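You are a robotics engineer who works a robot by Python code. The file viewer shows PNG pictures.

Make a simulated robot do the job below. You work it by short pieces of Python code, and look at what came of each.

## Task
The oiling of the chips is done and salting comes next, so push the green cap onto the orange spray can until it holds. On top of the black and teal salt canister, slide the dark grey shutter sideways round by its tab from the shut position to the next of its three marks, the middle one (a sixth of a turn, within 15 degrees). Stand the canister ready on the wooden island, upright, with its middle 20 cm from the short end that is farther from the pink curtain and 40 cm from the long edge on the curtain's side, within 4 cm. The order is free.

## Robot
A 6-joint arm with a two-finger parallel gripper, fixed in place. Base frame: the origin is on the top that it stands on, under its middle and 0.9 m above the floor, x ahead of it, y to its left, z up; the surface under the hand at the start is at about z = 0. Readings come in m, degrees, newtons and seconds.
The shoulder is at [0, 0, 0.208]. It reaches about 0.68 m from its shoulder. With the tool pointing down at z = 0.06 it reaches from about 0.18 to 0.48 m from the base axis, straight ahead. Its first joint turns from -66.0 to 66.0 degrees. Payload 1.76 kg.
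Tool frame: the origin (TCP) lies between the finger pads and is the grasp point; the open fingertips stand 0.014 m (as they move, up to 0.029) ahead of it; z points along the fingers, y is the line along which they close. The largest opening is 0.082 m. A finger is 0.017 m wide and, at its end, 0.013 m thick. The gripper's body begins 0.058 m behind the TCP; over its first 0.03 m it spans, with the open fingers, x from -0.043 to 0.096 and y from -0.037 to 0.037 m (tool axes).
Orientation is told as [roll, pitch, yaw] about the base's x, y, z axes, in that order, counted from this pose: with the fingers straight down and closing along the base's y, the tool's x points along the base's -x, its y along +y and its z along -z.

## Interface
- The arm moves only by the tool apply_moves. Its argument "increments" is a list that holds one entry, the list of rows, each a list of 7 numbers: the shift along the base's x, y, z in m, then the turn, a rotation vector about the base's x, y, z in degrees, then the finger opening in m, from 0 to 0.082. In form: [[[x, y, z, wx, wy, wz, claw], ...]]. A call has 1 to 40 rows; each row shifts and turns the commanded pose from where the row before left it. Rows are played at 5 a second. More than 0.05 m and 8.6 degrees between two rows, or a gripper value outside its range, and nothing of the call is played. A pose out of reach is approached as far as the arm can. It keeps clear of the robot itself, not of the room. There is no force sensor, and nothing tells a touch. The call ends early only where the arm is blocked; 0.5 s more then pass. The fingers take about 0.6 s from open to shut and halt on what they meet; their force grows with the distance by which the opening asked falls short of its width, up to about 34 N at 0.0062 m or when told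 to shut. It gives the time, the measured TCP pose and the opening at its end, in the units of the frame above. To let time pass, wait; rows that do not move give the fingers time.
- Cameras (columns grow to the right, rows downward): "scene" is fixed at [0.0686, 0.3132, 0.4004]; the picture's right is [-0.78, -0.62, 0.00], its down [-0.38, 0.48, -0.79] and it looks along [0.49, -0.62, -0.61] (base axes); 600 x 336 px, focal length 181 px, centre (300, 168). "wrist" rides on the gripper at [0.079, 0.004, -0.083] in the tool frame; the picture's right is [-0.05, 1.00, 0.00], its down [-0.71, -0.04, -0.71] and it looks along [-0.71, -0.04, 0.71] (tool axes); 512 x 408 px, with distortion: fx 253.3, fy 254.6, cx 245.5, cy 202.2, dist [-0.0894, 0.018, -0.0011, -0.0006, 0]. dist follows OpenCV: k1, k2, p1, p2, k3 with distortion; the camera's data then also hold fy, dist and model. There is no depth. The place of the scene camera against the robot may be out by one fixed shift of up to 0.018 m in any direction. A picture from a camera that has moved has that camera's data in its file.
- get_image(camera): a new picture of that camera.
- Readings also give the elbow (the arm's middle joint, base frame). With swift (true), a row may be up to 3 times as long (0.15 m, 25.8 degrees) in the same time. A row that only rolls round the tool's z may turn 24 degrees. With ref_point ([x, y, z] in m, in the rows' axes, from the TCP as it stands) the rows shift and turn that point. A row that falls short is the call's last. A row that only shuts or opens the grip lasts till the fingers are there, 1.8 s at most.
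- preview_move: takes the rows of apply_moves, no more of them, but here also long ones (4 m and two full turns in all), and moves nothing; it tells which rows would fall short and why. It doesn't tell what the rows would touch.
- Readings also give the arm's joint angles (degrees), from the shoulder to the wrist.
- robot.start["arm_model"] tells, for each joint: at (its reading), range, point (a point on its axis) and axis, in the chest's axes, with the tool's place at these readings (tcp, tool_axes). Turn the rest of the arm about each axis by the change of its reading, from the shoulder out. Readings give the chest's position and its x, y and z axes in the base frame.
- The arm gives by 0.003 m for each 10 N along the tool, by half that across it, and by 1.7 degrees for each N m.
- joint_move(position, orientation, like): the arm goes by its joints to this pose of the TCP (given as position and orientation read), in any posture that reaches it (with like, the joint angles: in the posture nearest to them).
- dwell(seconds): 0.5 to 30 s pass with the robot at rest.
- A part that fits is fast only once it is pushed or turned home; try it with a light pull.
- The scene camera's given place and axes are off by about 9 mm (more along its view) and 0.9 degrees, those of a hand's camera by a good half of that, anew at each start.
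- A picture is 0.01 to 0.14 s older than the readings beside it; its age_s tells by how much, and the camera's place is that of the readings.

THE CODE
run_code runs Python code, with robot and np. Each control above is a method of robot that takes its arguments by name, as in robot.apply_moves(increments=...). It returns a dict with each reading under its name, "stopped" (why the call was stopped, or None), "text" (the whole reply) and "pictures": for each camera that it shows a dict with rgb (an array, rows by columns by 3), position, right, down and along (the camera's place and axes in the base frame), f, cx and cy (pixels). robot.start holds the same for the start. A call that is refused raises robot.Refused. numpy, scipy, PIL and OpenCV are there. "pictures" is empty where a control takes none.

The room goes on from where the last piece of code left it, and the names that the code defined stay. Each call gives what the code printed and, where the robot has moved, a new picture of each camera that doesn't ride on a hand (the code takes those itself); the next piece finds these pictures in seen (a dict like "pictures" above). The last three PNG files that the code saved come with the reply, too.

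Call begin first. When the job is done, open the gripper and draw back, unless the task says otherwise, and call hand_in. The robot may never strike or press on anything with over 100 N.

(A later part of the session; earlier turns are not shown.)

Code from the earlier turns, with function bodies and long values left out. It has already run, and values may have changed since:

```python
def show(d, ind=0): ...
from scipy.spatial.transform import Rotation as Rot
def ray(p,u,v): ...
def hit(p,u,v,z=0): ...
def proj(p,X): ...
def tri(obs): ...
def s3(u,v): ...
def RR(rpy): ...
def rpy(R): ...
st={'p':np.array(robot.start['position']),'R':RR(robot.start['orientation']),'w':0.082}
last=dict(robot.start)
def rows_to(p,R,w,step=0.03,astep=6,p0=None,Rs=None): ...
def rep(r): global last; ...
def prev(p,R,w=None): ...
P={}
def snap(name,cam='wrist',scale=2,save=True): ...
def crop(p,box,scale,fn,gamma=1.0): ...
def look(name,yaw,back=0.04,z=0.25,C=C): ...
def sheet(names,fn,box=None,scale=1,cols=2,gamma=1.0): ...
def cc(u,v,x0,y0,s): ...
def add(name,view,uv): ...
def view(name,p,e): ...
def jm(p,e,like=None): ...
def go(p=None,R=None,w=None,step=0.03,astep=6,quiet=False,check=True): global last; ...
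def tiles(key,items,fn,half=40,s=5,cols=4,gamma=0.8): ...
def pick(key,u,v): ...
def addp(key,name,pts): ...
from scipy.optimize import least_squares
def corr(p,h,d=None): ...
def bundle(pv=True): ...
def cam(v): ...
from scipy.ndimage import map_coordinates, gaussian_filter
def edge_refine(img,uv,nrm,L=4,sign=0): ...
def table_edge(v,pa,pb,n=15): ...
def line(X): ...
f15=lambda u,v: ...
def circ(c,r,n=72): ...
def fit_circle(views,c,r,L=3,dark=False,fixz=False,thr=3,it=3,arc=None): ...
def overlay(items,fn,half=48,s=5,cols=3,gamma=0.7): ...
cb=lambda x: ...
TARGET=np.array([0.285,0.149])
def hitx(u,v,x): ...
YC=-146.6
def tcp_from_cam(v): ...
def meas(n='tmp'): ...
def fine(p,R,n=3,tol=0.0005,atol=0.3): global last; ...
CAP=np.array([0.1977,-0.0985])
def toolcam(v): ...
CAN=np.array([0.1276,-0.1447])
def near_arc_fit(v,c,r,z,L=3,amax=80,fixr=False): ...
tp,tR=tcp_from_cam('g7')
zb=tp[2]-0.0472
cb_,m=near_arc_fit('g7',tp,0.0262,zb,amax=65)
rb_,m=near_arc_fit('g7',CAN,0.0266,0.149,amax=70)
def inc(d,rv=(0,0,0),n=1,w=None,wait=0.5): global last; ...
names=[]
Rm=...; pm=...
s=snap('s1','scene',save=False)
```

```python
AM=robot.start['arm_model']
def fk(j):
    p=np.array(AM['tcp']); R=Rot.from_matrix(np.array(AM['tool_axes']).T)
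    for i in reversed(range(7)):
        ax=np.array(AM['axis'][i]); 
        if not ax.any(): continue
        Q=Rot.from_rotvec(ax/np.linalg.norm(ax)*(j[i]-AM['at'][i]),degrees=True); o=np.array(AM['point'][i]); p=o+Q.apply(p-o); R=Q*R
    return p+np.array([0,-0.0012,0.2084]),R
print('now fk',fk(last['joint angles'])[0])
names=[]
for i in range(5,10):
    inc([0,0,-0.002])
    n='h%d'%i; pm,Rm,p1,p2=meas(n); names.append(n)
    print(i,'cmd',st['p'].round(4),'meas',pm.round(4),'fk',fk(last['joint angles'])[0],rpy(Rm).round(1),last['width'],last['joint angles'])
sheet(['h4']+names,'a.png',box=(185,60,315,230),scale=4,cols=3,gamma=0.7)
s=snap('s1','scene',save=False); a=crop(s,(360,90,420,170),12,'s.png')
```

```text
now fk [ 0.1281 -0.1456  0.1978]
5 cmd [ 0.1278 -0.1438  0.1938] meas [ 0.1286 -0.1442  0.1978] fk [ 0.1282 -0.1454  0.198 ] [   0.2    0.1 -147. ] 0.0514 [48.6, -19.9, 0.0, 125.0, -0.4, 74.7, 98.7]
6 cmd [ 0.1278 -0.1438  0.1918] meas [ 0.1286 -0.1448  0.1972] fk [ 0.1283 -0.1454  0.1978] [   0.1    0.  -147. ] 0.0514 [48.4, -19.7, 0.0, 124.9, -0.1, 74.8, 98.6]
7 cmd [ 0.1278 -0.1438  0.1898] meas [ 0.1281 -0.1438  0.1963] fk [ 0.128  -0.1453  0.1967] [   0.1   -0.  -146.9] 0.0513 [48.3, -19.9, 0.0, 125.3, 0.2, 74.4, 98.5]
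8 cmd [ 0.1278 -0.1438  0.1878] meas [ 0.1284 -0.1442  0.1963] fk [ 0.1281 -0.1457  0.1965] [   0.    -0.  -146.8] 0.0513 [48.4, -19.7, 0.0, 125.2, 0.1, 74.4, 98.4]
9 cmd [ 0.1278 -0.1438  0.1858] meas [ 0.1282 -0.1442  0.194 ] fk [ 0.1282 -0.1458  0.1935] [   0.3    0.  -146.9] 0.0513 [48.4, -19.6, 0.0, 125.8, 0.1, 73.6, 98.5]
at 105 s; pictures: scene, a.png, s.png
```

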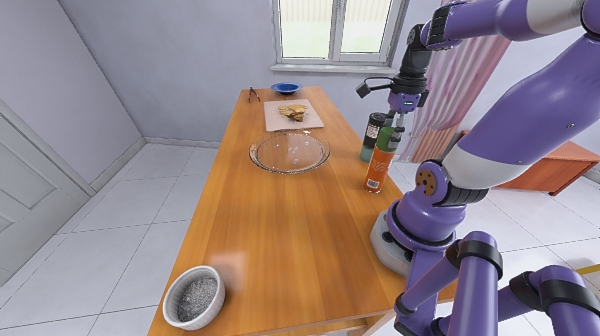

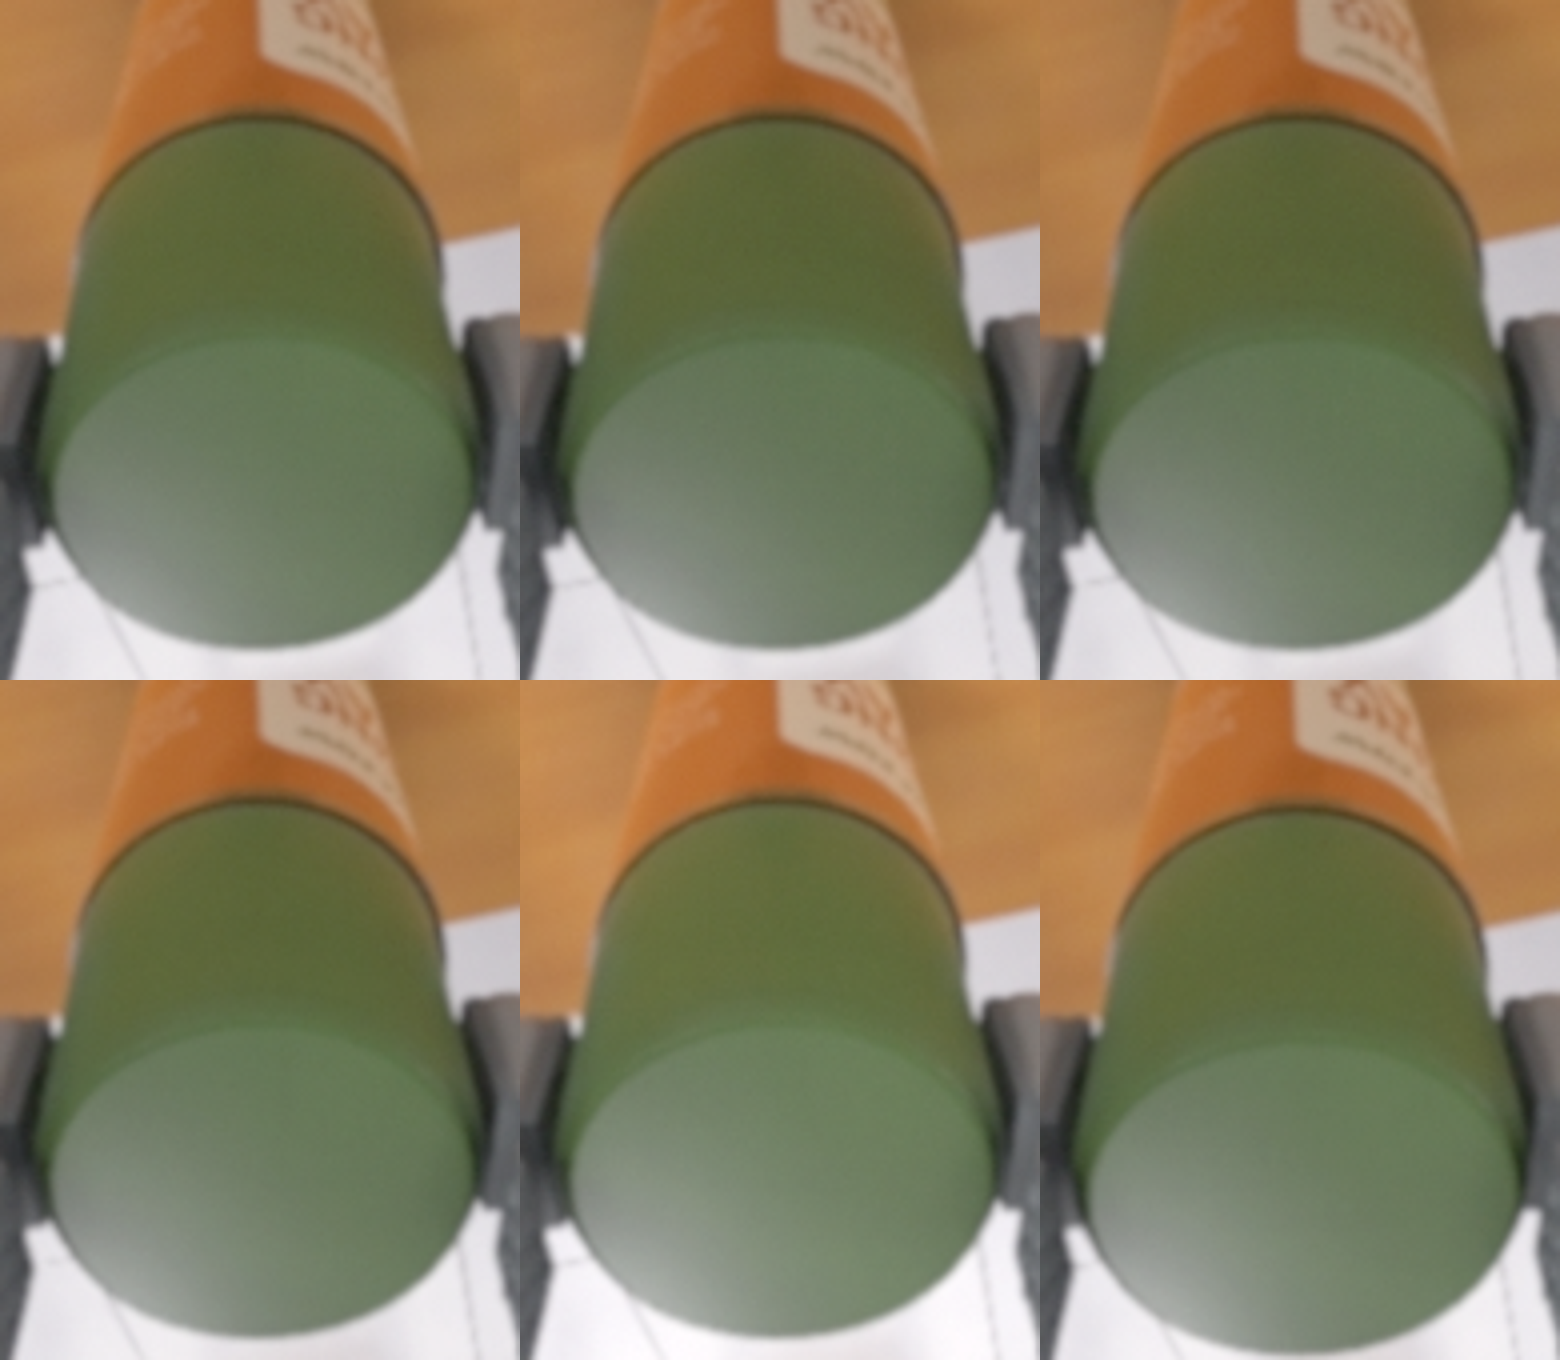

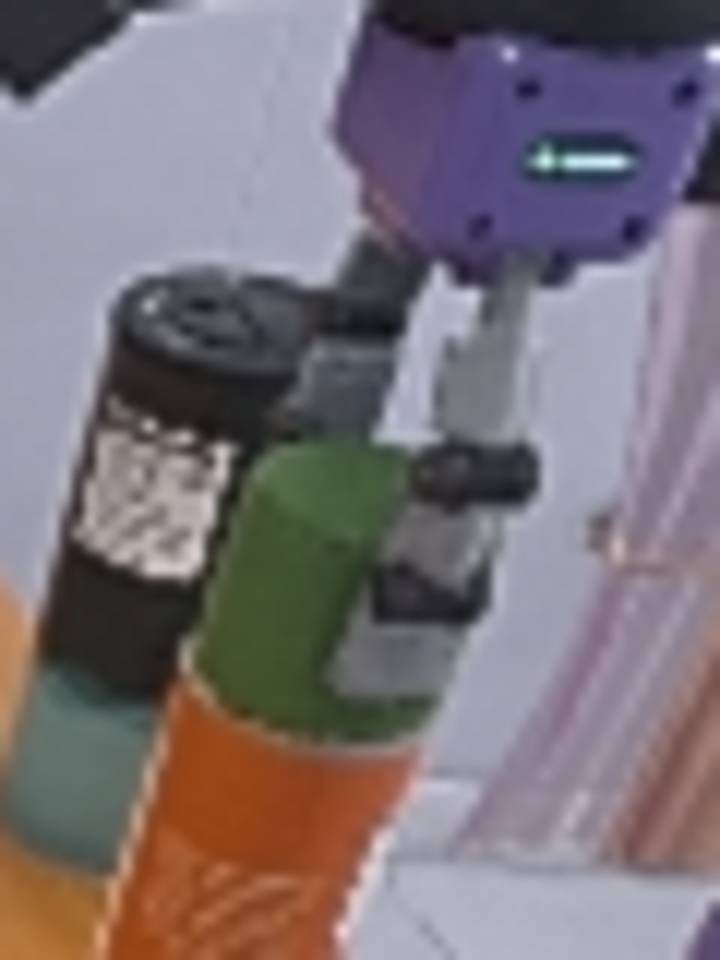

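```python
inc([0,0,0.008],n=4)
pm,Rm,p1,p2=meas('k0'); print(pm,fk(last['joint angles'])[0],last['width']); snap('sa','scene',save=False)
inc([0,0,0.005],n=3)
pm,Rm,p1,p2=meas('k1'); print(pm,fk(last['joint angles'])[0],last['width']); snap('sb','scene',save=False)
sheet(['k0','k1'],'a.png',box=(175,10,325,235),scale=4,cols=2,gamma=0.7)
sheet(['sa','sb'],'s.png',box=(355,110,415,200),scale=10,cols=2,gamma=0.8)
```

```text
[ 0.1289 -0.1439  0.1937] [ 0.1282 -0.1455  0.1942] 0.0513
[ 0.1284 -0.1446  0.1979] [ 0.1284 -0.146   0.199 ] 0.0513
at 108 s; pictures: scene, a.png, s.png
```

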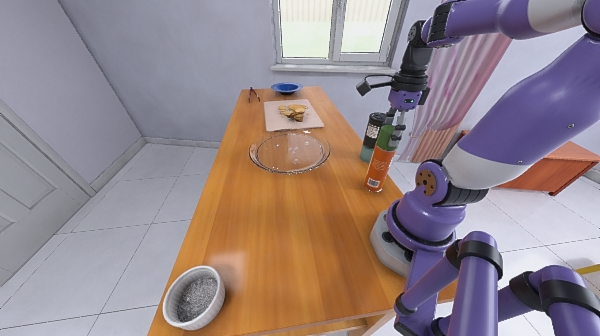

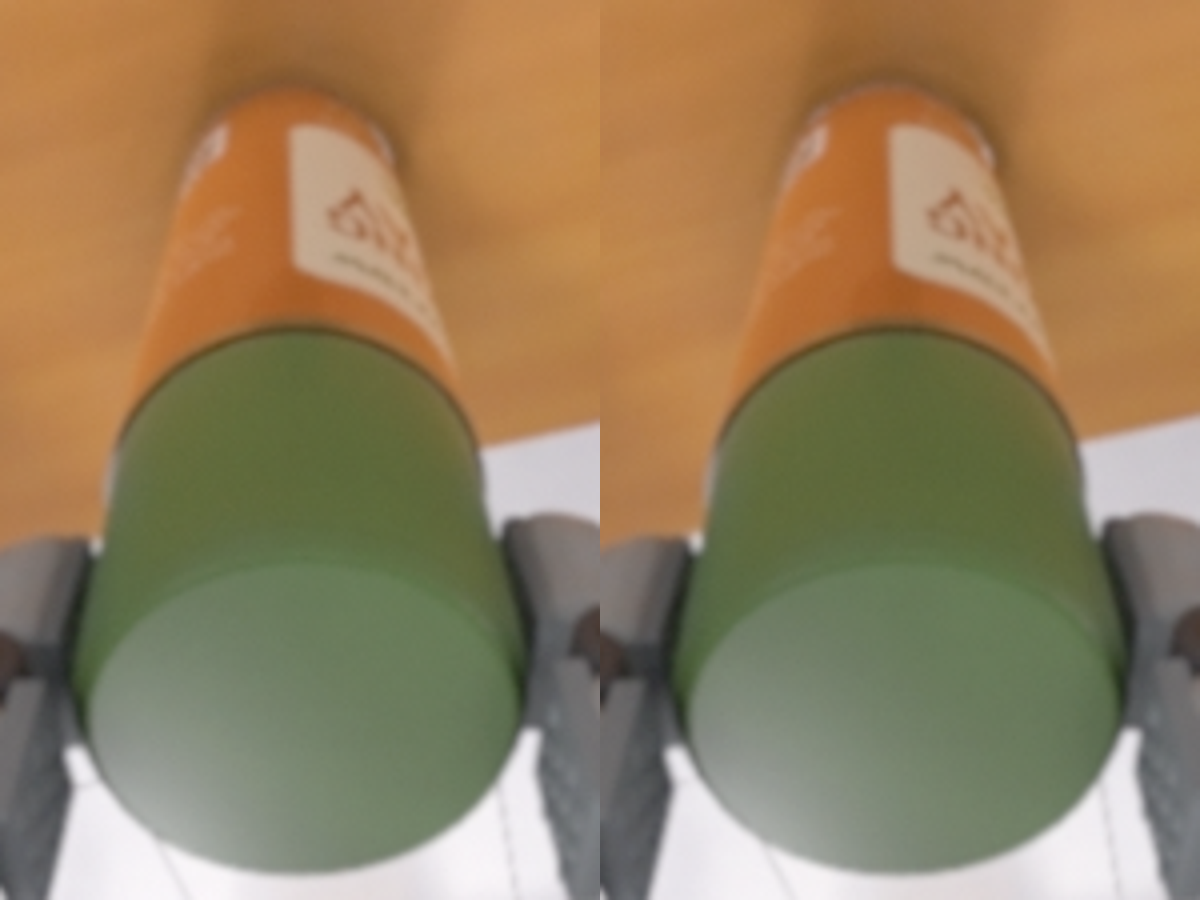

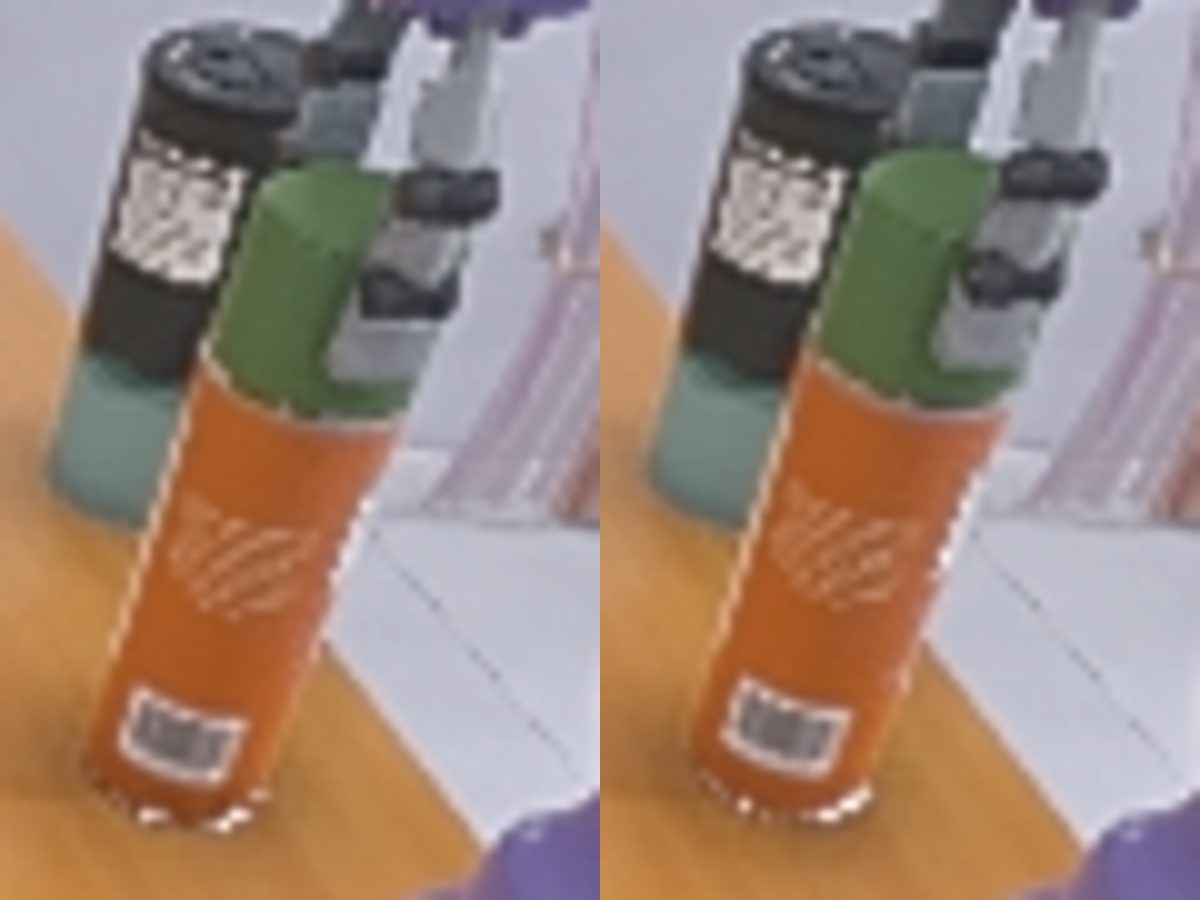

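```python
inc([0,0,-0.0055],n=3)
print(fk(last['joint angles'])[0])
inc([0,0,0],w=0.056,wait=0.8); inc([0,0,0],w=0.07,wait=0.6)
pm,Rm,_,_=meas(); st.update(p=pm,R=Rm)
go([0.1280,-0.1444,0.236],RR([0,0,YC]),step=0.01)
go(w=0.0); fine([0.1280,-0.1444,0.234],RR([0,0,YC]),n=2)
snap('k2'); snap('sc','scene',save=False)
sheet(['sa','sc'],'s.png',box=(355,100,415,200),scale=10,cols=2,gamma=0.8)
```

```text
[ 0.1281 -0.1457  0.1944]
t 113.6 pos [0.1281, -0.1435, 0.2362] ori [0.1, 0.0, -146.9] w 0.0699 j [48.3, -20.9, 0.0, 116.9, 0.2, 83.8, 98.3] stopped None
t 114.6 pos [0.1285, -0.1439, 0.236] ori [0.1, 0.0, -146.9] w 0.0 j [48.3, -20.7, 0.0, 116.9, 0.2, 83.8, 98.3] stopped None
err mm [-0.  -0.1 -1.6] deg [0.08 0.07 0.26] cam-tcp [-0.9 -0.7 -0.9]
err mm [-0.2 -0.1  0.5] deg [ 0.02  0.04 -0.33] cam-tcp [-2.   1.6 -0.4]
at 116 s; pictures: scene, k2.png, s.png
```

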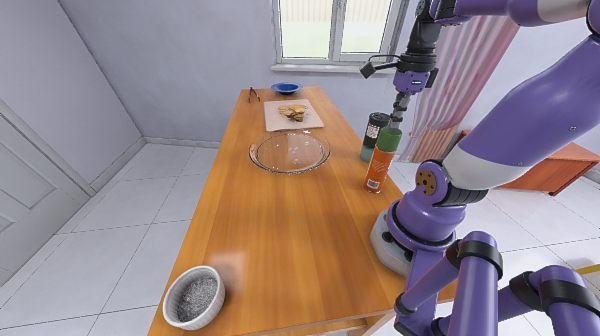

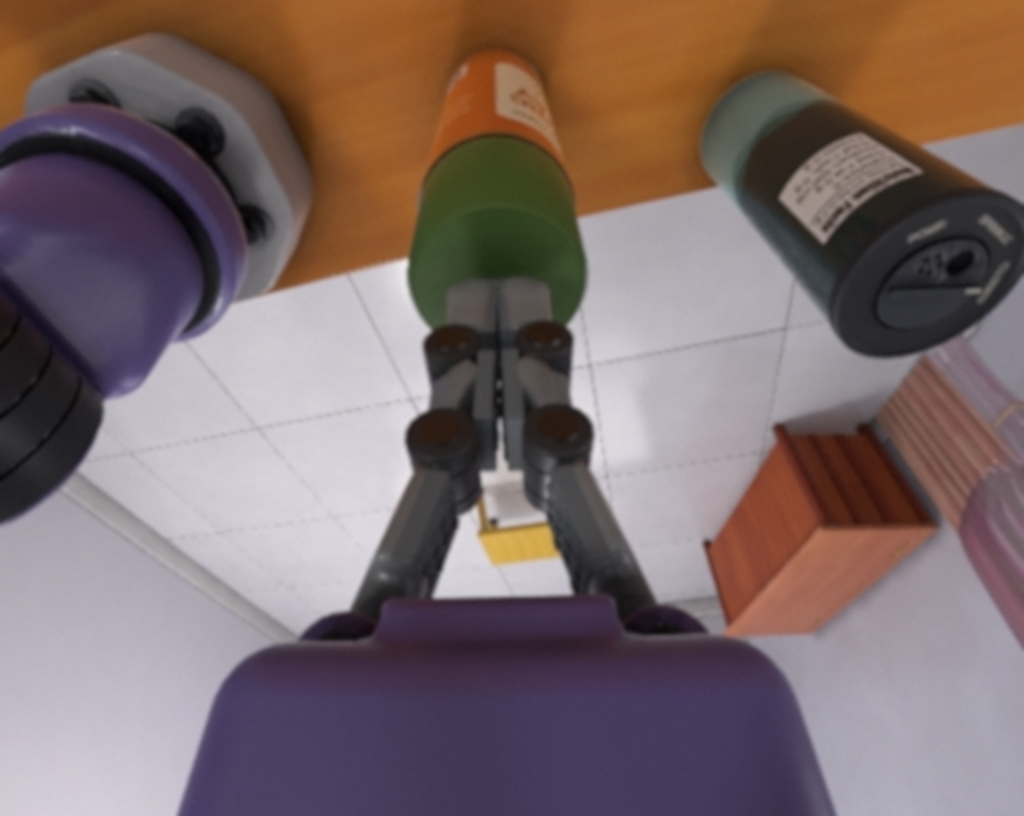

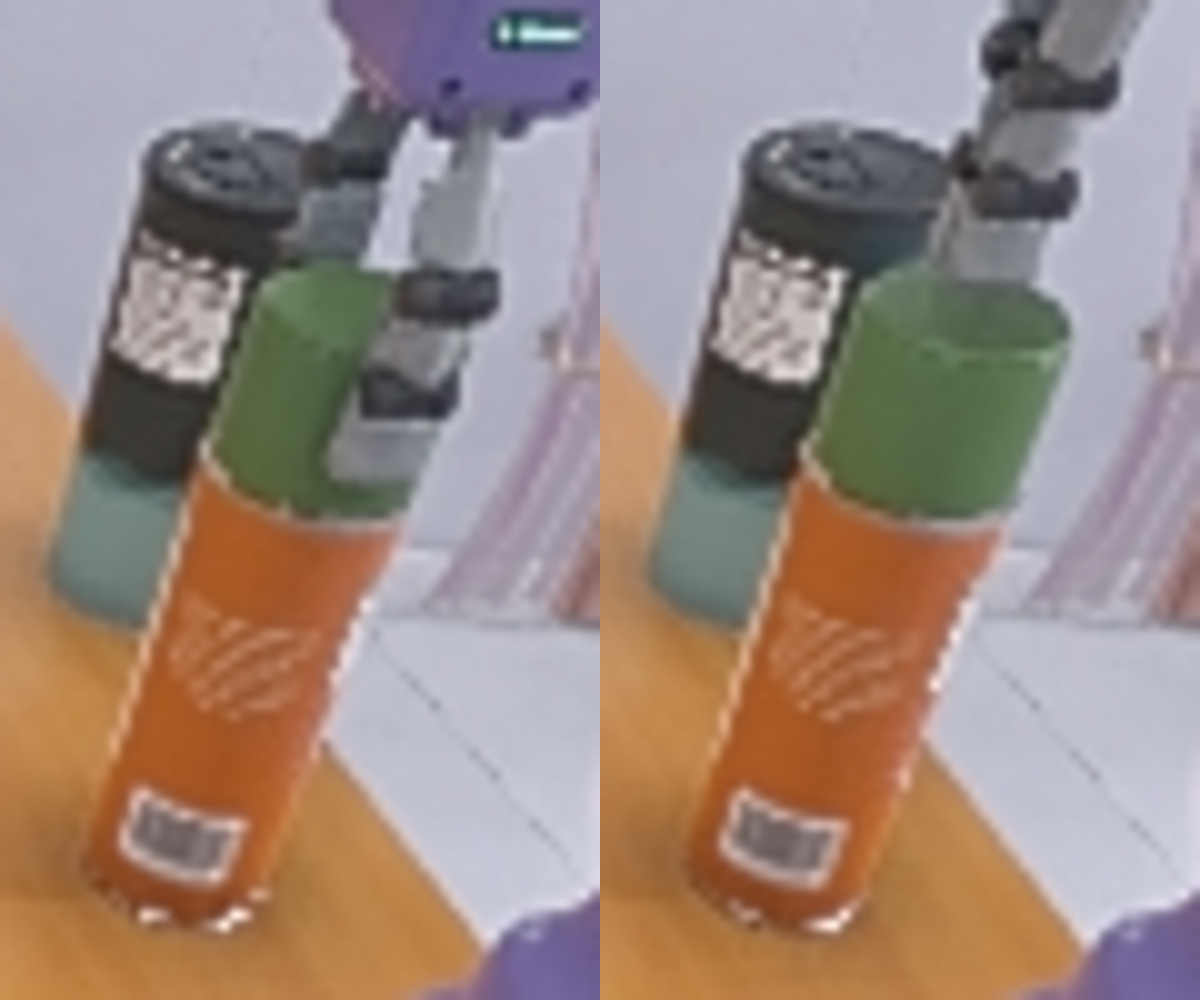

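```python
z0=st['p'][2]; print(z0, fk(last['joint angles'])[0])
names=[]
for i,d in enumerate([0.005,0.003,0.002,0.003,0.003,0.003,0.002]):
    inc([0,0,-d],n=2)
    n='m%d'%i; pm,Rm,p1,p2=meas(n); names.append(n)
    print(i,'cmd',st['p'].round(4),'meas',pm.round(4),'fk',fk(last['joint angles'])[0],rpy(Rm).round(1),last['width'])
    if pm[2]-st['p'][2]>0.012: break
inc([0,0,z0-st['p'][2]],n=6)
pm,Rm,p1,p2=meas('k3'); print(pm)
sheet(['k2',names[2],names[-1],'k3'],'a.png',box=(190,15,310,185),scale=3.5,cols=4,gamma=0.7)
snap('sd','scene',save=False)
sheet(['sc','sd'],'s.png',box=(355,100,415,200),scale=10,cols=2,gamma=0.8)
```

```text
0.23350101130891515 [ 0.1279 -0.1455  0.2342]
0 cmd [ 0.1282 -0.1443  0.2285] meas [ 0.1275 -0.1429  0.2283] fk [ 0.1275 -0.1452  0.2293] [   0.1   -0.  -146.2] 0.0
1 cmd [ 0.1282 -0.1443  0.2255] meas [ 0.1279 -0.1432  0.2253] fk [ 0.1275 -0.145   0.2267] [   0.1   -0.  -146.2] 0.0
2 cmd [ 0.1282 -0.1443  0.2235] meas [ 0.1276 -0.1437  0.2252] fk [ 0.1284 -0.1442  0.2258] [   0.1   -0.  -146.2] 0.0
3 cmd [ 0.1282 -0.1443  0.2205] meas [ 0.1283 -0.1436  0.2249] fk [ 0.1284 -0.1448  0.2253] [  -0.2    0.1 -146.3] 0.0
4 cmd [ 0.1282 -0.1443  0.2175] meas [ 0.1279 -0.1446  0.2246] fk [ 0.1281 -0.1456  0.2253] [  -0.2    0.1 -146.3] 0.0
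5 cmd [ 0.1282 -0.1443  0.2145] meas [ 0.1287 -0.144   0.2243] fk [ 0.1284 -0.1451  0.2251] [   0.     0.2 -146.3] 0.0
6 cmd [ 0.1282 -0.1443  0.2125] meas [ 0.1285 -0.1444  0.2246] fk [ 0.1286 -0.1449  0.225 ] [   0.1    0.1 -146.2] 0.0
[ 0.1288 -0.1442  0.2345]
at 127 s; pictures: scene, a.png, s.png
```

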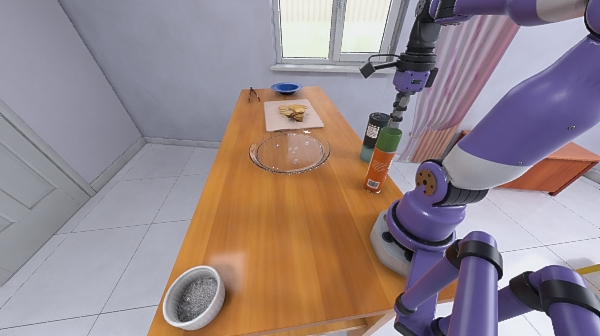

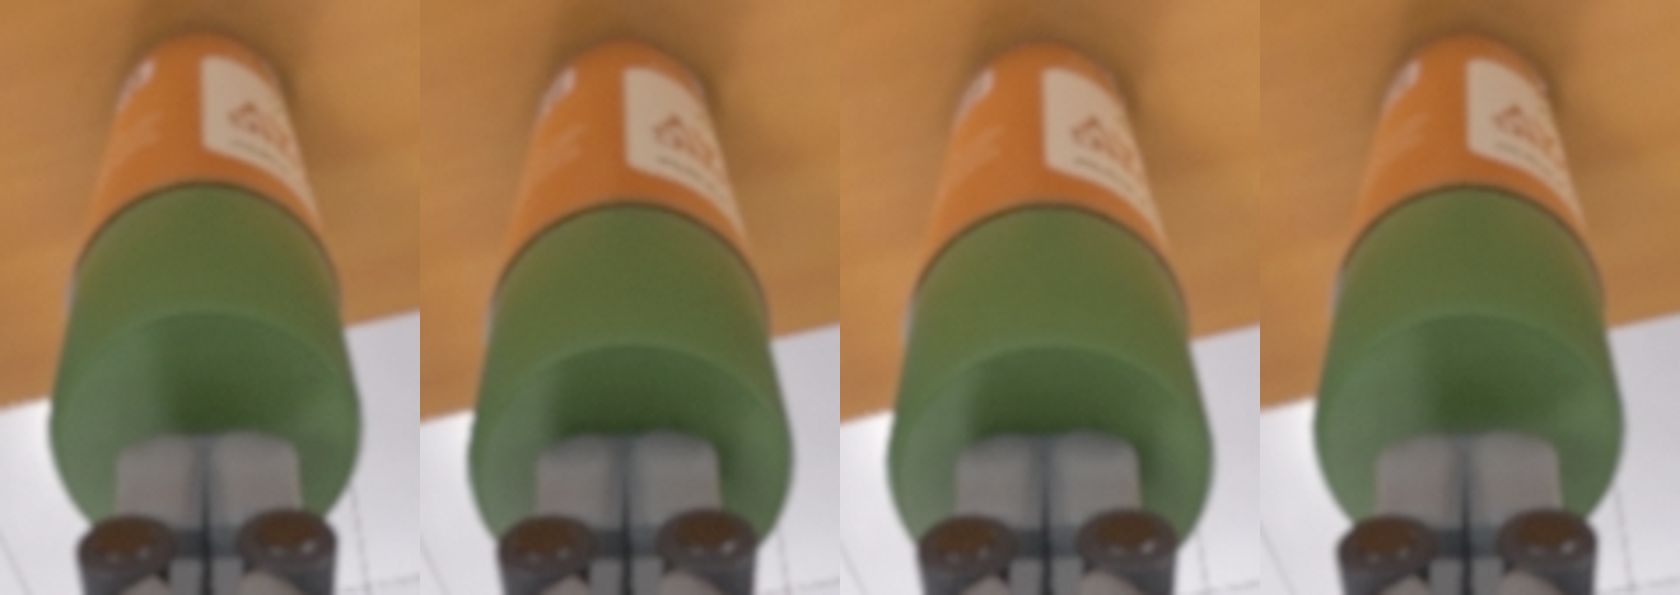

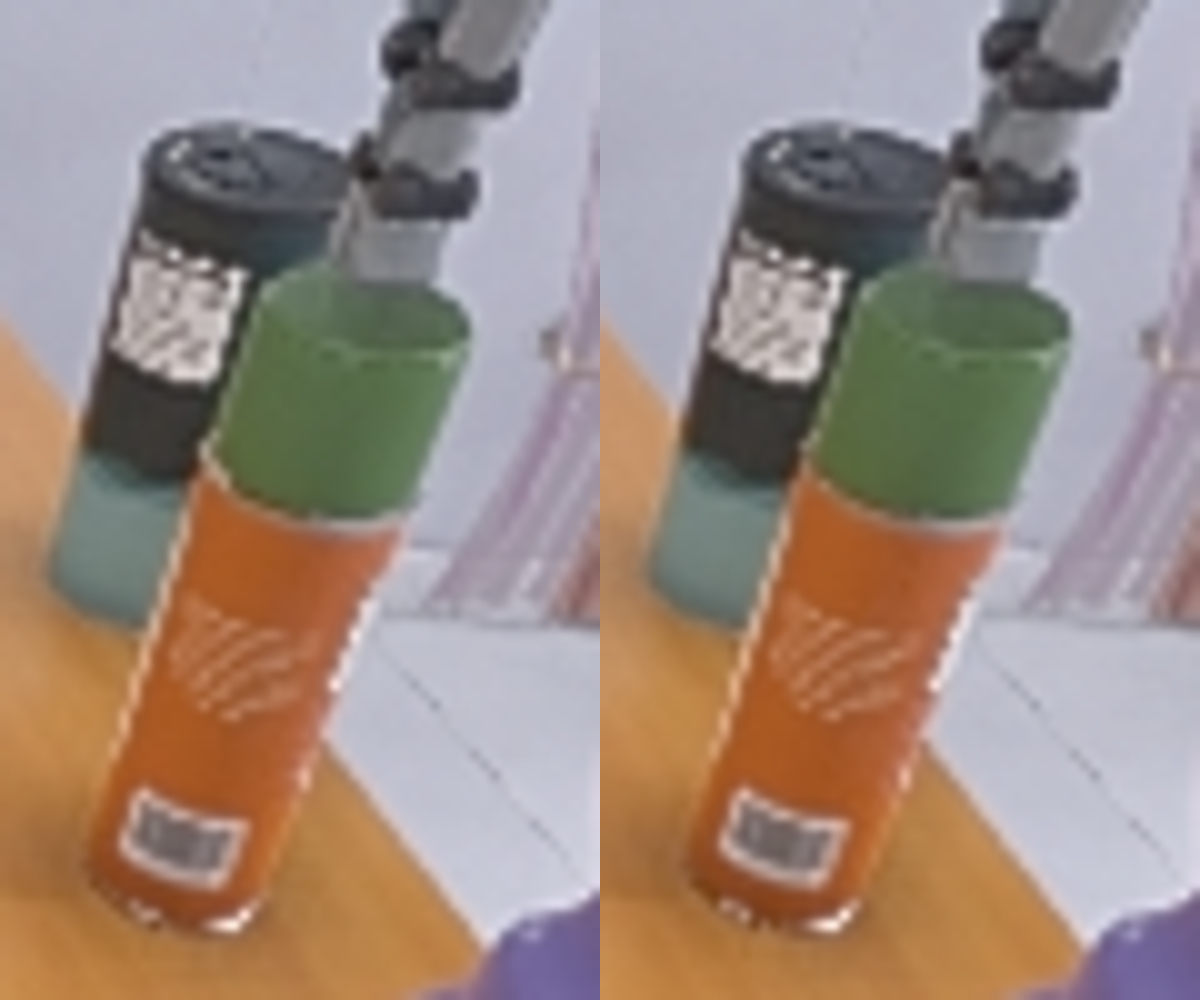

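```python
pm,Rm,_,_=meas(); st.update(p=pm,R=Rm)
go([0.135,-0.16,0.24],RR([0,0,YC]),step=0.012)
SALT=np.array([0.194,-0.2864]); YS=-55.5
go([*SALT,0.235],RR([0,0,YC]),step=0.02)
go([*SALT,0.225],RR([0,0,YS]),w=0.082)
fine([*SALT,0.215],RR([0,0,YS]),n=3); rep(last)
snap('n1')
# plate rim
pl=[('w1',cc(u,v,0,0,2)) for u,v in [(880,42),(700,130),(625,280),(1012,160),(780,72)]]+[('w11',f15(u,v)) for u,v in [(435,90),(450,15),(742,25),(470,175)]]+[('w12',f15(u-768,v)) for u,v in [(920,75),(1060,135),(1092,215),(822,140)]]
def f(y): return [np.linalg.norm(hit(cam(v),*uv,z=y[2])[:2]-y[:2])-y[3] for v,uv in pl]
s=least_squares(f,[0.45,-0.14,0.02,0.15]); print('plate',s.x,np.round(s.fun,3))
ring2=fit_circle(['n1'],[*SALT,0.1667],0.0195,dark=True,fixz=True)
```

```text
t 127.8 pos [0.1351, -0.1597, 0.2401] ori [0.1, 0.2, -146.8] w 0.0 j [50.2, -16.5, 0.0, 112.7, -0.7, 83.7, 97.3] stopped None
t 129.5 pos [0.1932, -0.286, 0.2333] ori [0.0, 0.2, -146.8] w 0.0 j [56.2, 18.2, 0.0, 75.3, -1.4, 86.5, 92.1] stopped None
t 133.2 pos [0.1927, -0.2872, 0.2257] ori [0.2, -0.3, -55.6] w 0.082 j [56.4, 17.8, 0.0, 77.9, -1.7, 84.1, 0.9] stopped None
err mm [  1.6   0.5 -10.7] deg [0.12 0.31 0.29] cam-tcp [-0.6  0.6 -0.1]
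err mm [ 0.3 -0.7  0.3] deg [-0.28 -0.07 -0.23] cam-tcp [1.  0.3 0.3]
err mm [-0.7 -1.   0.6] deg [ 0.13 -0.07  0.12] cam-tcp [-0.4 -1.2 -0.4]
t 135.9 pos [0.1949, -0.2848, 0.2146] ori [-0.2, -0.1, -55.6] w 0.082 j [55.5, 18.3, 0.0, 79.7, 1.3, 82.0, -1.2] stopped None
plate [ 0.4473 -0.1329  0.0242  0.1445] [-0.002 -0.002  0.009  0.008 -0.003 -0.004 -0.002 -0.012 -0.012 -0.001
  0.006  0.005  0.01 ]
circle [ 0.1933 -0.2853  0.1667  0.0193] mad mm 0.11 72
at 136 s; pictures: scene, n1.png
```

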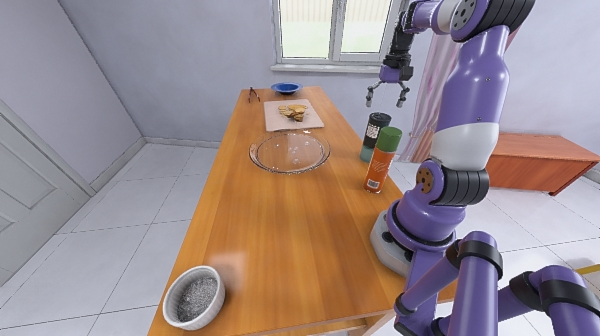

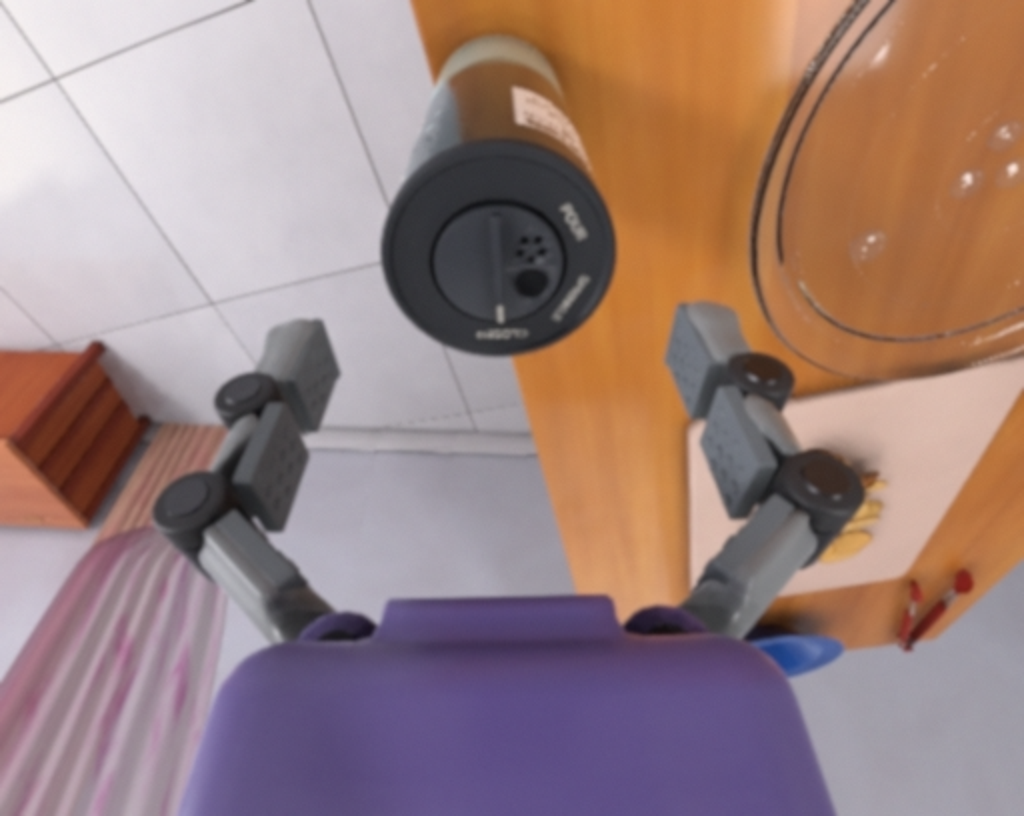

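```python
SALT=np.array([0.1938,-0.2860])
go([*SALT,0.19],RR([0,0,YS]),step=0.008)
fine([*SALT,0.19],RR([0,0,YS]),n=2)
go([*SALT,0.163],RR([0,0,YS]),step=0.008)
fine([*SALT,0.163],RR([0,0,YS]),n=2)
snap('n2'); ring2=fit_circle(['n2'],[*SALT,0.1667],0.0195,dark=True,fixz=True,L=5); print(tcp_from_cam('n2')[0])
```

```text
t 137.1 pos [0.1938, -0.2868, 0.1899] ori [-0.2, -0.1, -55.6] w 0.082 j [55.7, 18.9, 0.0, 84.5, 0.7, 76.6, -0.8] stopped None
err mm [-0.4  1.4 -0.1] deg [ 0.17 -0.12  0.13] cam-tcp [ 0.7 -1.2  0.3]
err mm [-0.2 -1.6 -0. ] deg [-0.16  0.24  0.12] cam-tcp [-1.2 -1.1 -0.9]
t 139.8 pos [0.194, -0.2867, 0.1635] ori [-0.1, 0.0, -55.1] w 0.082 j [55.9, 20.0, 0.0, 89.1, 0.5, 70.9, -1.3] stopped None
err mm [-0.1  0.6 -0.6] deg [ 0.11 -0.06 -0.42] cam-tcp [-0.4  0.1 -0. ]
err mm [0.8 0.9 0.6] deg [ 0.16 -0.12  0.13] cam-tcp [-0.4 -2.9  0.5]
circle [ 0.1931 -0.2874  0.1667  0.0192] mad mm 0.16 69
[ 0.1928 -0.2884  0.1626]
at 141 s; pictures: scene, n2.png
```

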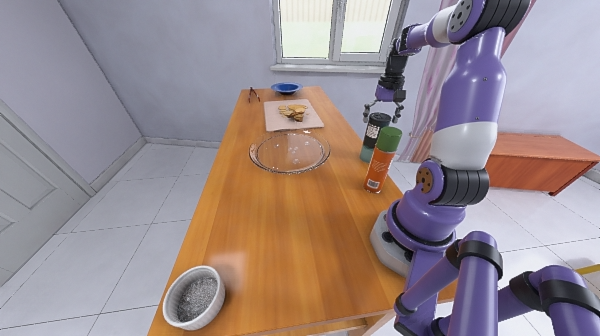

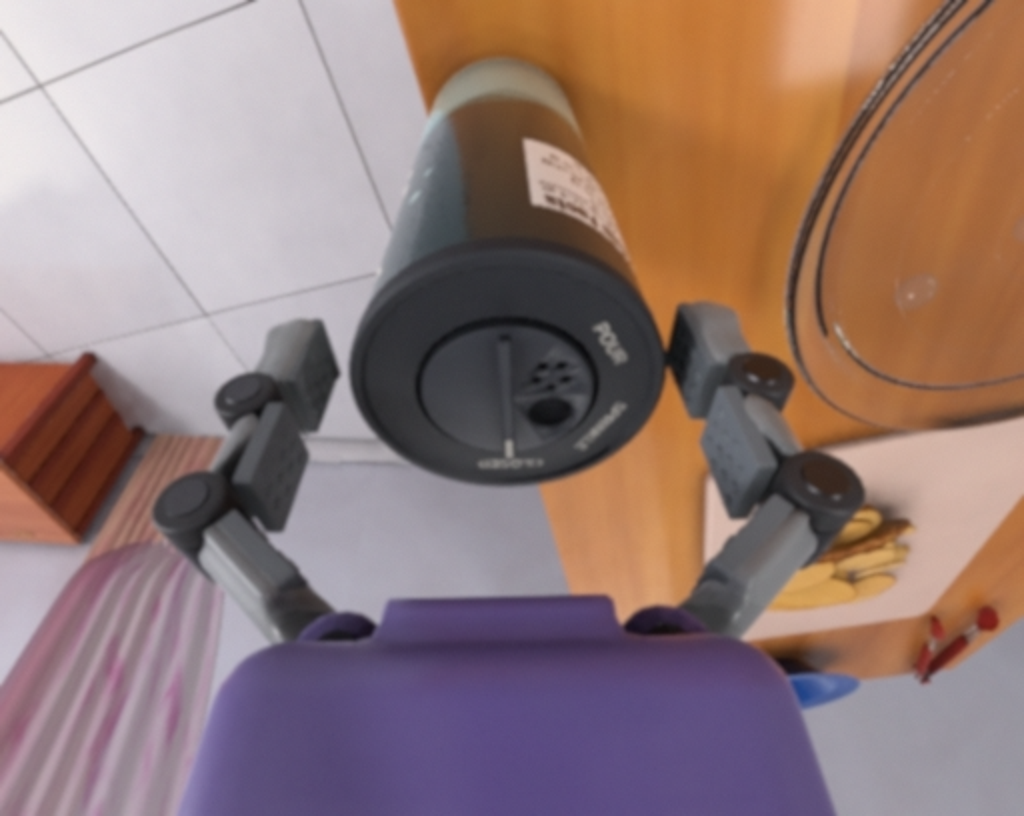

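```python
inc([0,0,0],w=0.074,wait=0.6); inc([0,0,0],w=0.069,wait=0.6); print(last['width']); inc([0,0,0],w=0.058,wait=0.8); rep(last)
pm,Rm,_,_=meas('n3'); ZG=pm[2]; print(pm)
inc([0,0,0.012],n=4); rep(last); meas('n4')
sheet(['n3','n4'],'a.png',box=(130,0,380,290),scale=3,cols=2,gamma=0.7)
```

```text
0.0692
t 146.2 pos [0.1943, -0.2867, 0.1631] ori [0.0, 0.1, -55.7] w 0.0674 j [56.0, 19.8, 0.0, 89.4, -0.1, 70.7, -0.3] stopped None
[ 0.1938 -0.2867  0.1624]
t 147.8 pos [0.1937, -0.2857, 0.174] ori [-0.1, 0.1, -55.7] w 0.0674 j [55.8, 19.1, 0.0, 87.7, 0.5, 73.1, -0.7] stopped None
at 148 s; pictures: scene, a.png
```

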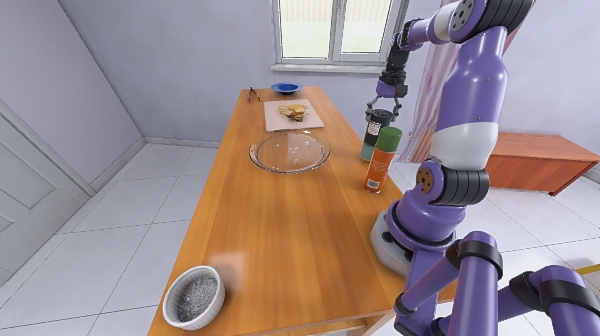

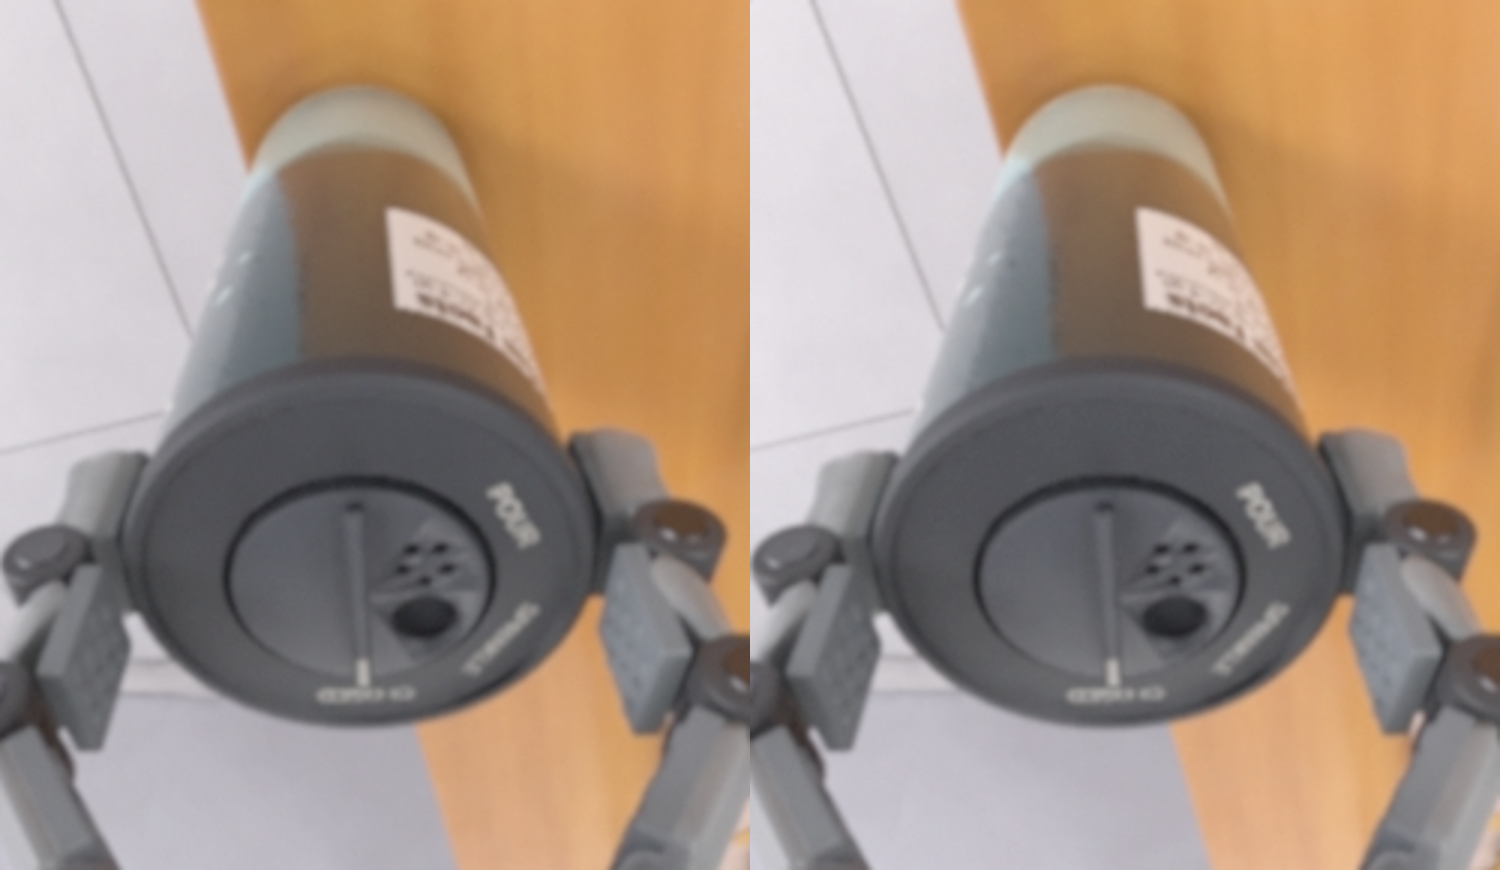

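```python
pm,Rm,_,_=meas(); st.update(p=pm,R=Rm)
go([*SALT,0.205],RR([0,0,YS]),step=0.01)
go([0.245,-0.21,0.205],step=0.015)
go([0.265,-0.12,0.205],step=0.015)
snap('sm','scene',save=False)
go([0.28,0.0,0.205],step=0.015)
go([*TARGET,0.205],step=0.015)
fine([*TARGET,0.205],RR([0,0,YS]),n=2); rep(last)
snap('n5')
```

```text
t 149.0 pos [0.1933, -0.2861, 0.2043] ori [-0.1, 0.1, -55.7] w 0.0674 j [55.8, 18.1, 0.0, 82.3, 0.8, 79.6, -0.9] stopped None
t 150.8 pos [0.2443, -0.2103, 0.2041] ori [-0.1, 0.0, -55.7] w 0.0674 j [40.3, 12.1, 0.0, 90.4, 0.8, 77.4, 14.6] stopped None
t 152.6 pos [0.2659, -0.1196, 0.2049] ori [-0.2, 0.0, -55.7] w 0.0674 j [24.0, 4.6, 0.0, 99.1, 0.7, 76.3, 31.0] stopped None
t 154.8 pos [0.2803, -0.0007, 0.2054] ori [-0.2, 0.0, -55.7] w 0.0674 j [-0.1, 1.9, 0.0, 102.4, 0.5, 75.8, 55.2] stopped None
t 157.2 pos [0.2844, 0.1491, 0.2064] ori [-0.2, 0.0, -55.7] w 0.0674 j [-27.7, 12.0, 0.0, 90.0, 0.3, 78.1, 83.0] stopped None
err mm [ 1.1  0.5 -0.3] deg [ 0.07 -0.11  0.15] cam-tcp [-0.5 -0.6 -0.2]
err mm [-1.3 -0.1  0.4] deg [-0.2   0.31  0.11] cam-tcp [ 0.3 -0.1  0.7]
t 158.7 pos [0.2862, 0.1491, 0.2043] ori [0.3, 0.0, -55.6] w 0.0674 j [-27.5, 12.1, 0.0, 90.1, -0.2, 77.5, 83.3] stopped None
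at 159 s; pictures: scene, n5.png
```

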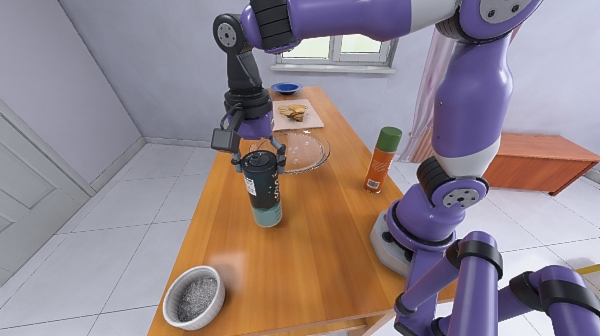

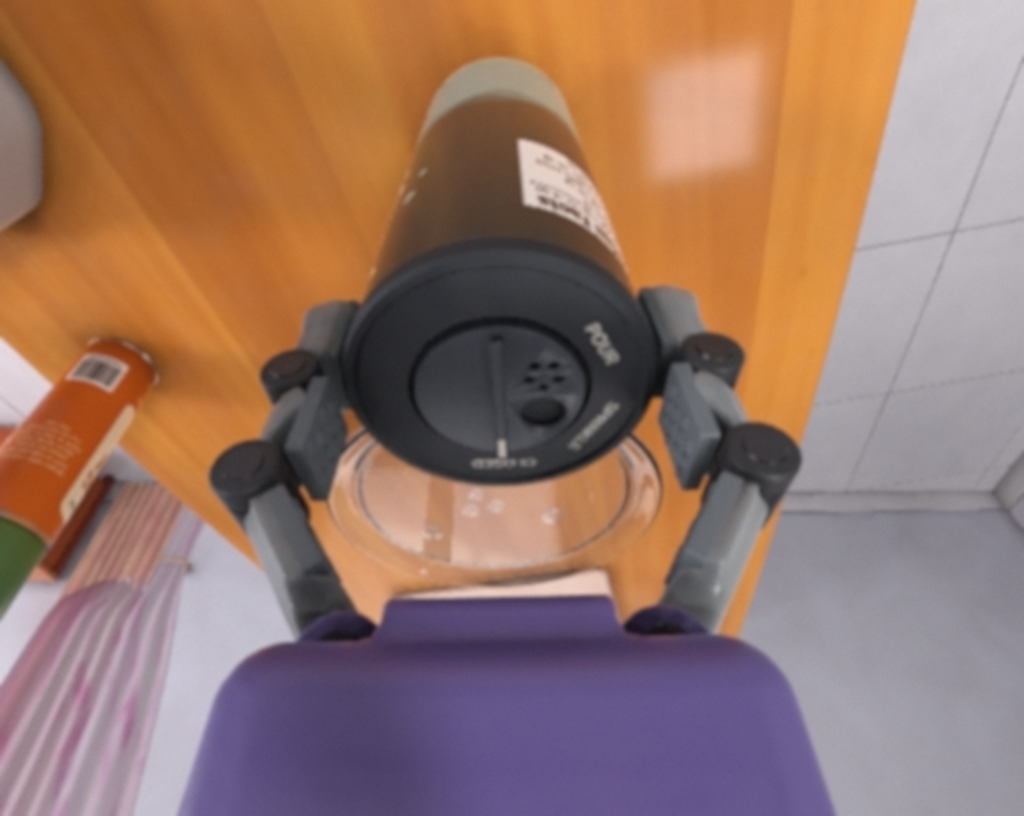

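```python
go([*TARGET,0.170],RR([0,0,YS]),step=0.008)
for d in [0.004,0.003,0.002]:
    inc([0,0,-d],n=2); pm,Rm,_,_=meas(); print(st['p'],pm,fk(last['joint angles'])[0])
```

```text
t 160.2 pos [0.2861, 0.1489, 0.1708] ori [0.0, 0.0, -55.3] w 0.0674 j [-27.6, 13.8, 0.0, 96.0, 0.0, 70.2, 82.8] stopped None
[0.285 0.149 0.166] [0.2844 0.1495 0.166 ] [0.2844 0.1482 0.1668]
[0.285 0.149 0.163] [0.2849 0.1486 0.1628] [0.2848 0.1473 0.1634]
[0.285 0.149 0.161] [0.285  0.1488 0.1628] [0.285  0.1478 0.1633]
at 164 s; pictures: scene
```

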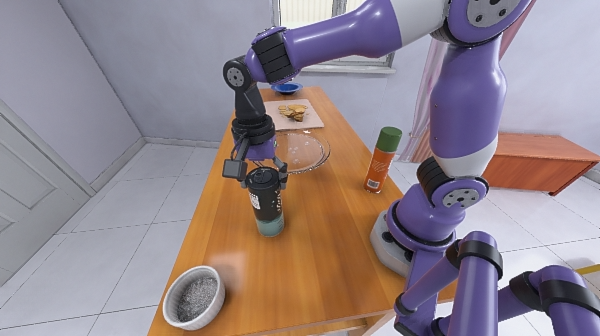

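```python
inc([0,0,0.0015])
inc([0,0,0],w=0.071,wait=0.8); inc([0,0,0],w=0.082,wait=0.6)
pm,Rm,_,_=meas('o1'); st.update(p=pm,R=Rm)
go([*TARGET,0.215],RR([0,0,YS]),step=0.01)
go(w=0.012); fine([*TARGET,0.210],RR([0,0,YS]),n=2)
snap('o2',save=False); crop(P['o2'],(180,65,320,205),7,'a.png',0.6)
s=snap('s1','scene',save=False); crop(s,(225,130,305,245),9,'s.png',0.7)
for v in ['o1']: print(fit_circle([v],[*TARGET,0.1667],0.0195,dark=True,fixz=True,L=4))
```

```text
t 169.0 pos [0.284, 0.1479, 0.2162] ori [0.0, 0.3, -55.7] w 0.0821 j [-26.9, 11.7, 0.0, 88.4, -1.9, 79.9, 84.5] stopped None
t 170.2 pos [0.2838, 0.148, 0.2159] ori [0.0, 0.3, -55.7] w 0.0121 j [-27.0, 11.7, 0.0, 88.5, -1.9, 79.9, 84.5] stopped None
err mm [ 0.1  1.3 -4.8] deg [-0.28 -0.15  0.2 ] cam-tcp [ 2.2 -0.6 -2.2]
err mm [ 0.6 -0.3  0.7] deg [ 0.17  0.08 -0.33] cam-tcp [ 0.5 -0.6  0.7]
circle [0.2851 0.1507 0.1667 0.019 ] mad mm 0.17 66
[0.2851 0.1507 0.1667 0.019 ]
at 172 s; pictures: scene, a.png, s.png
```

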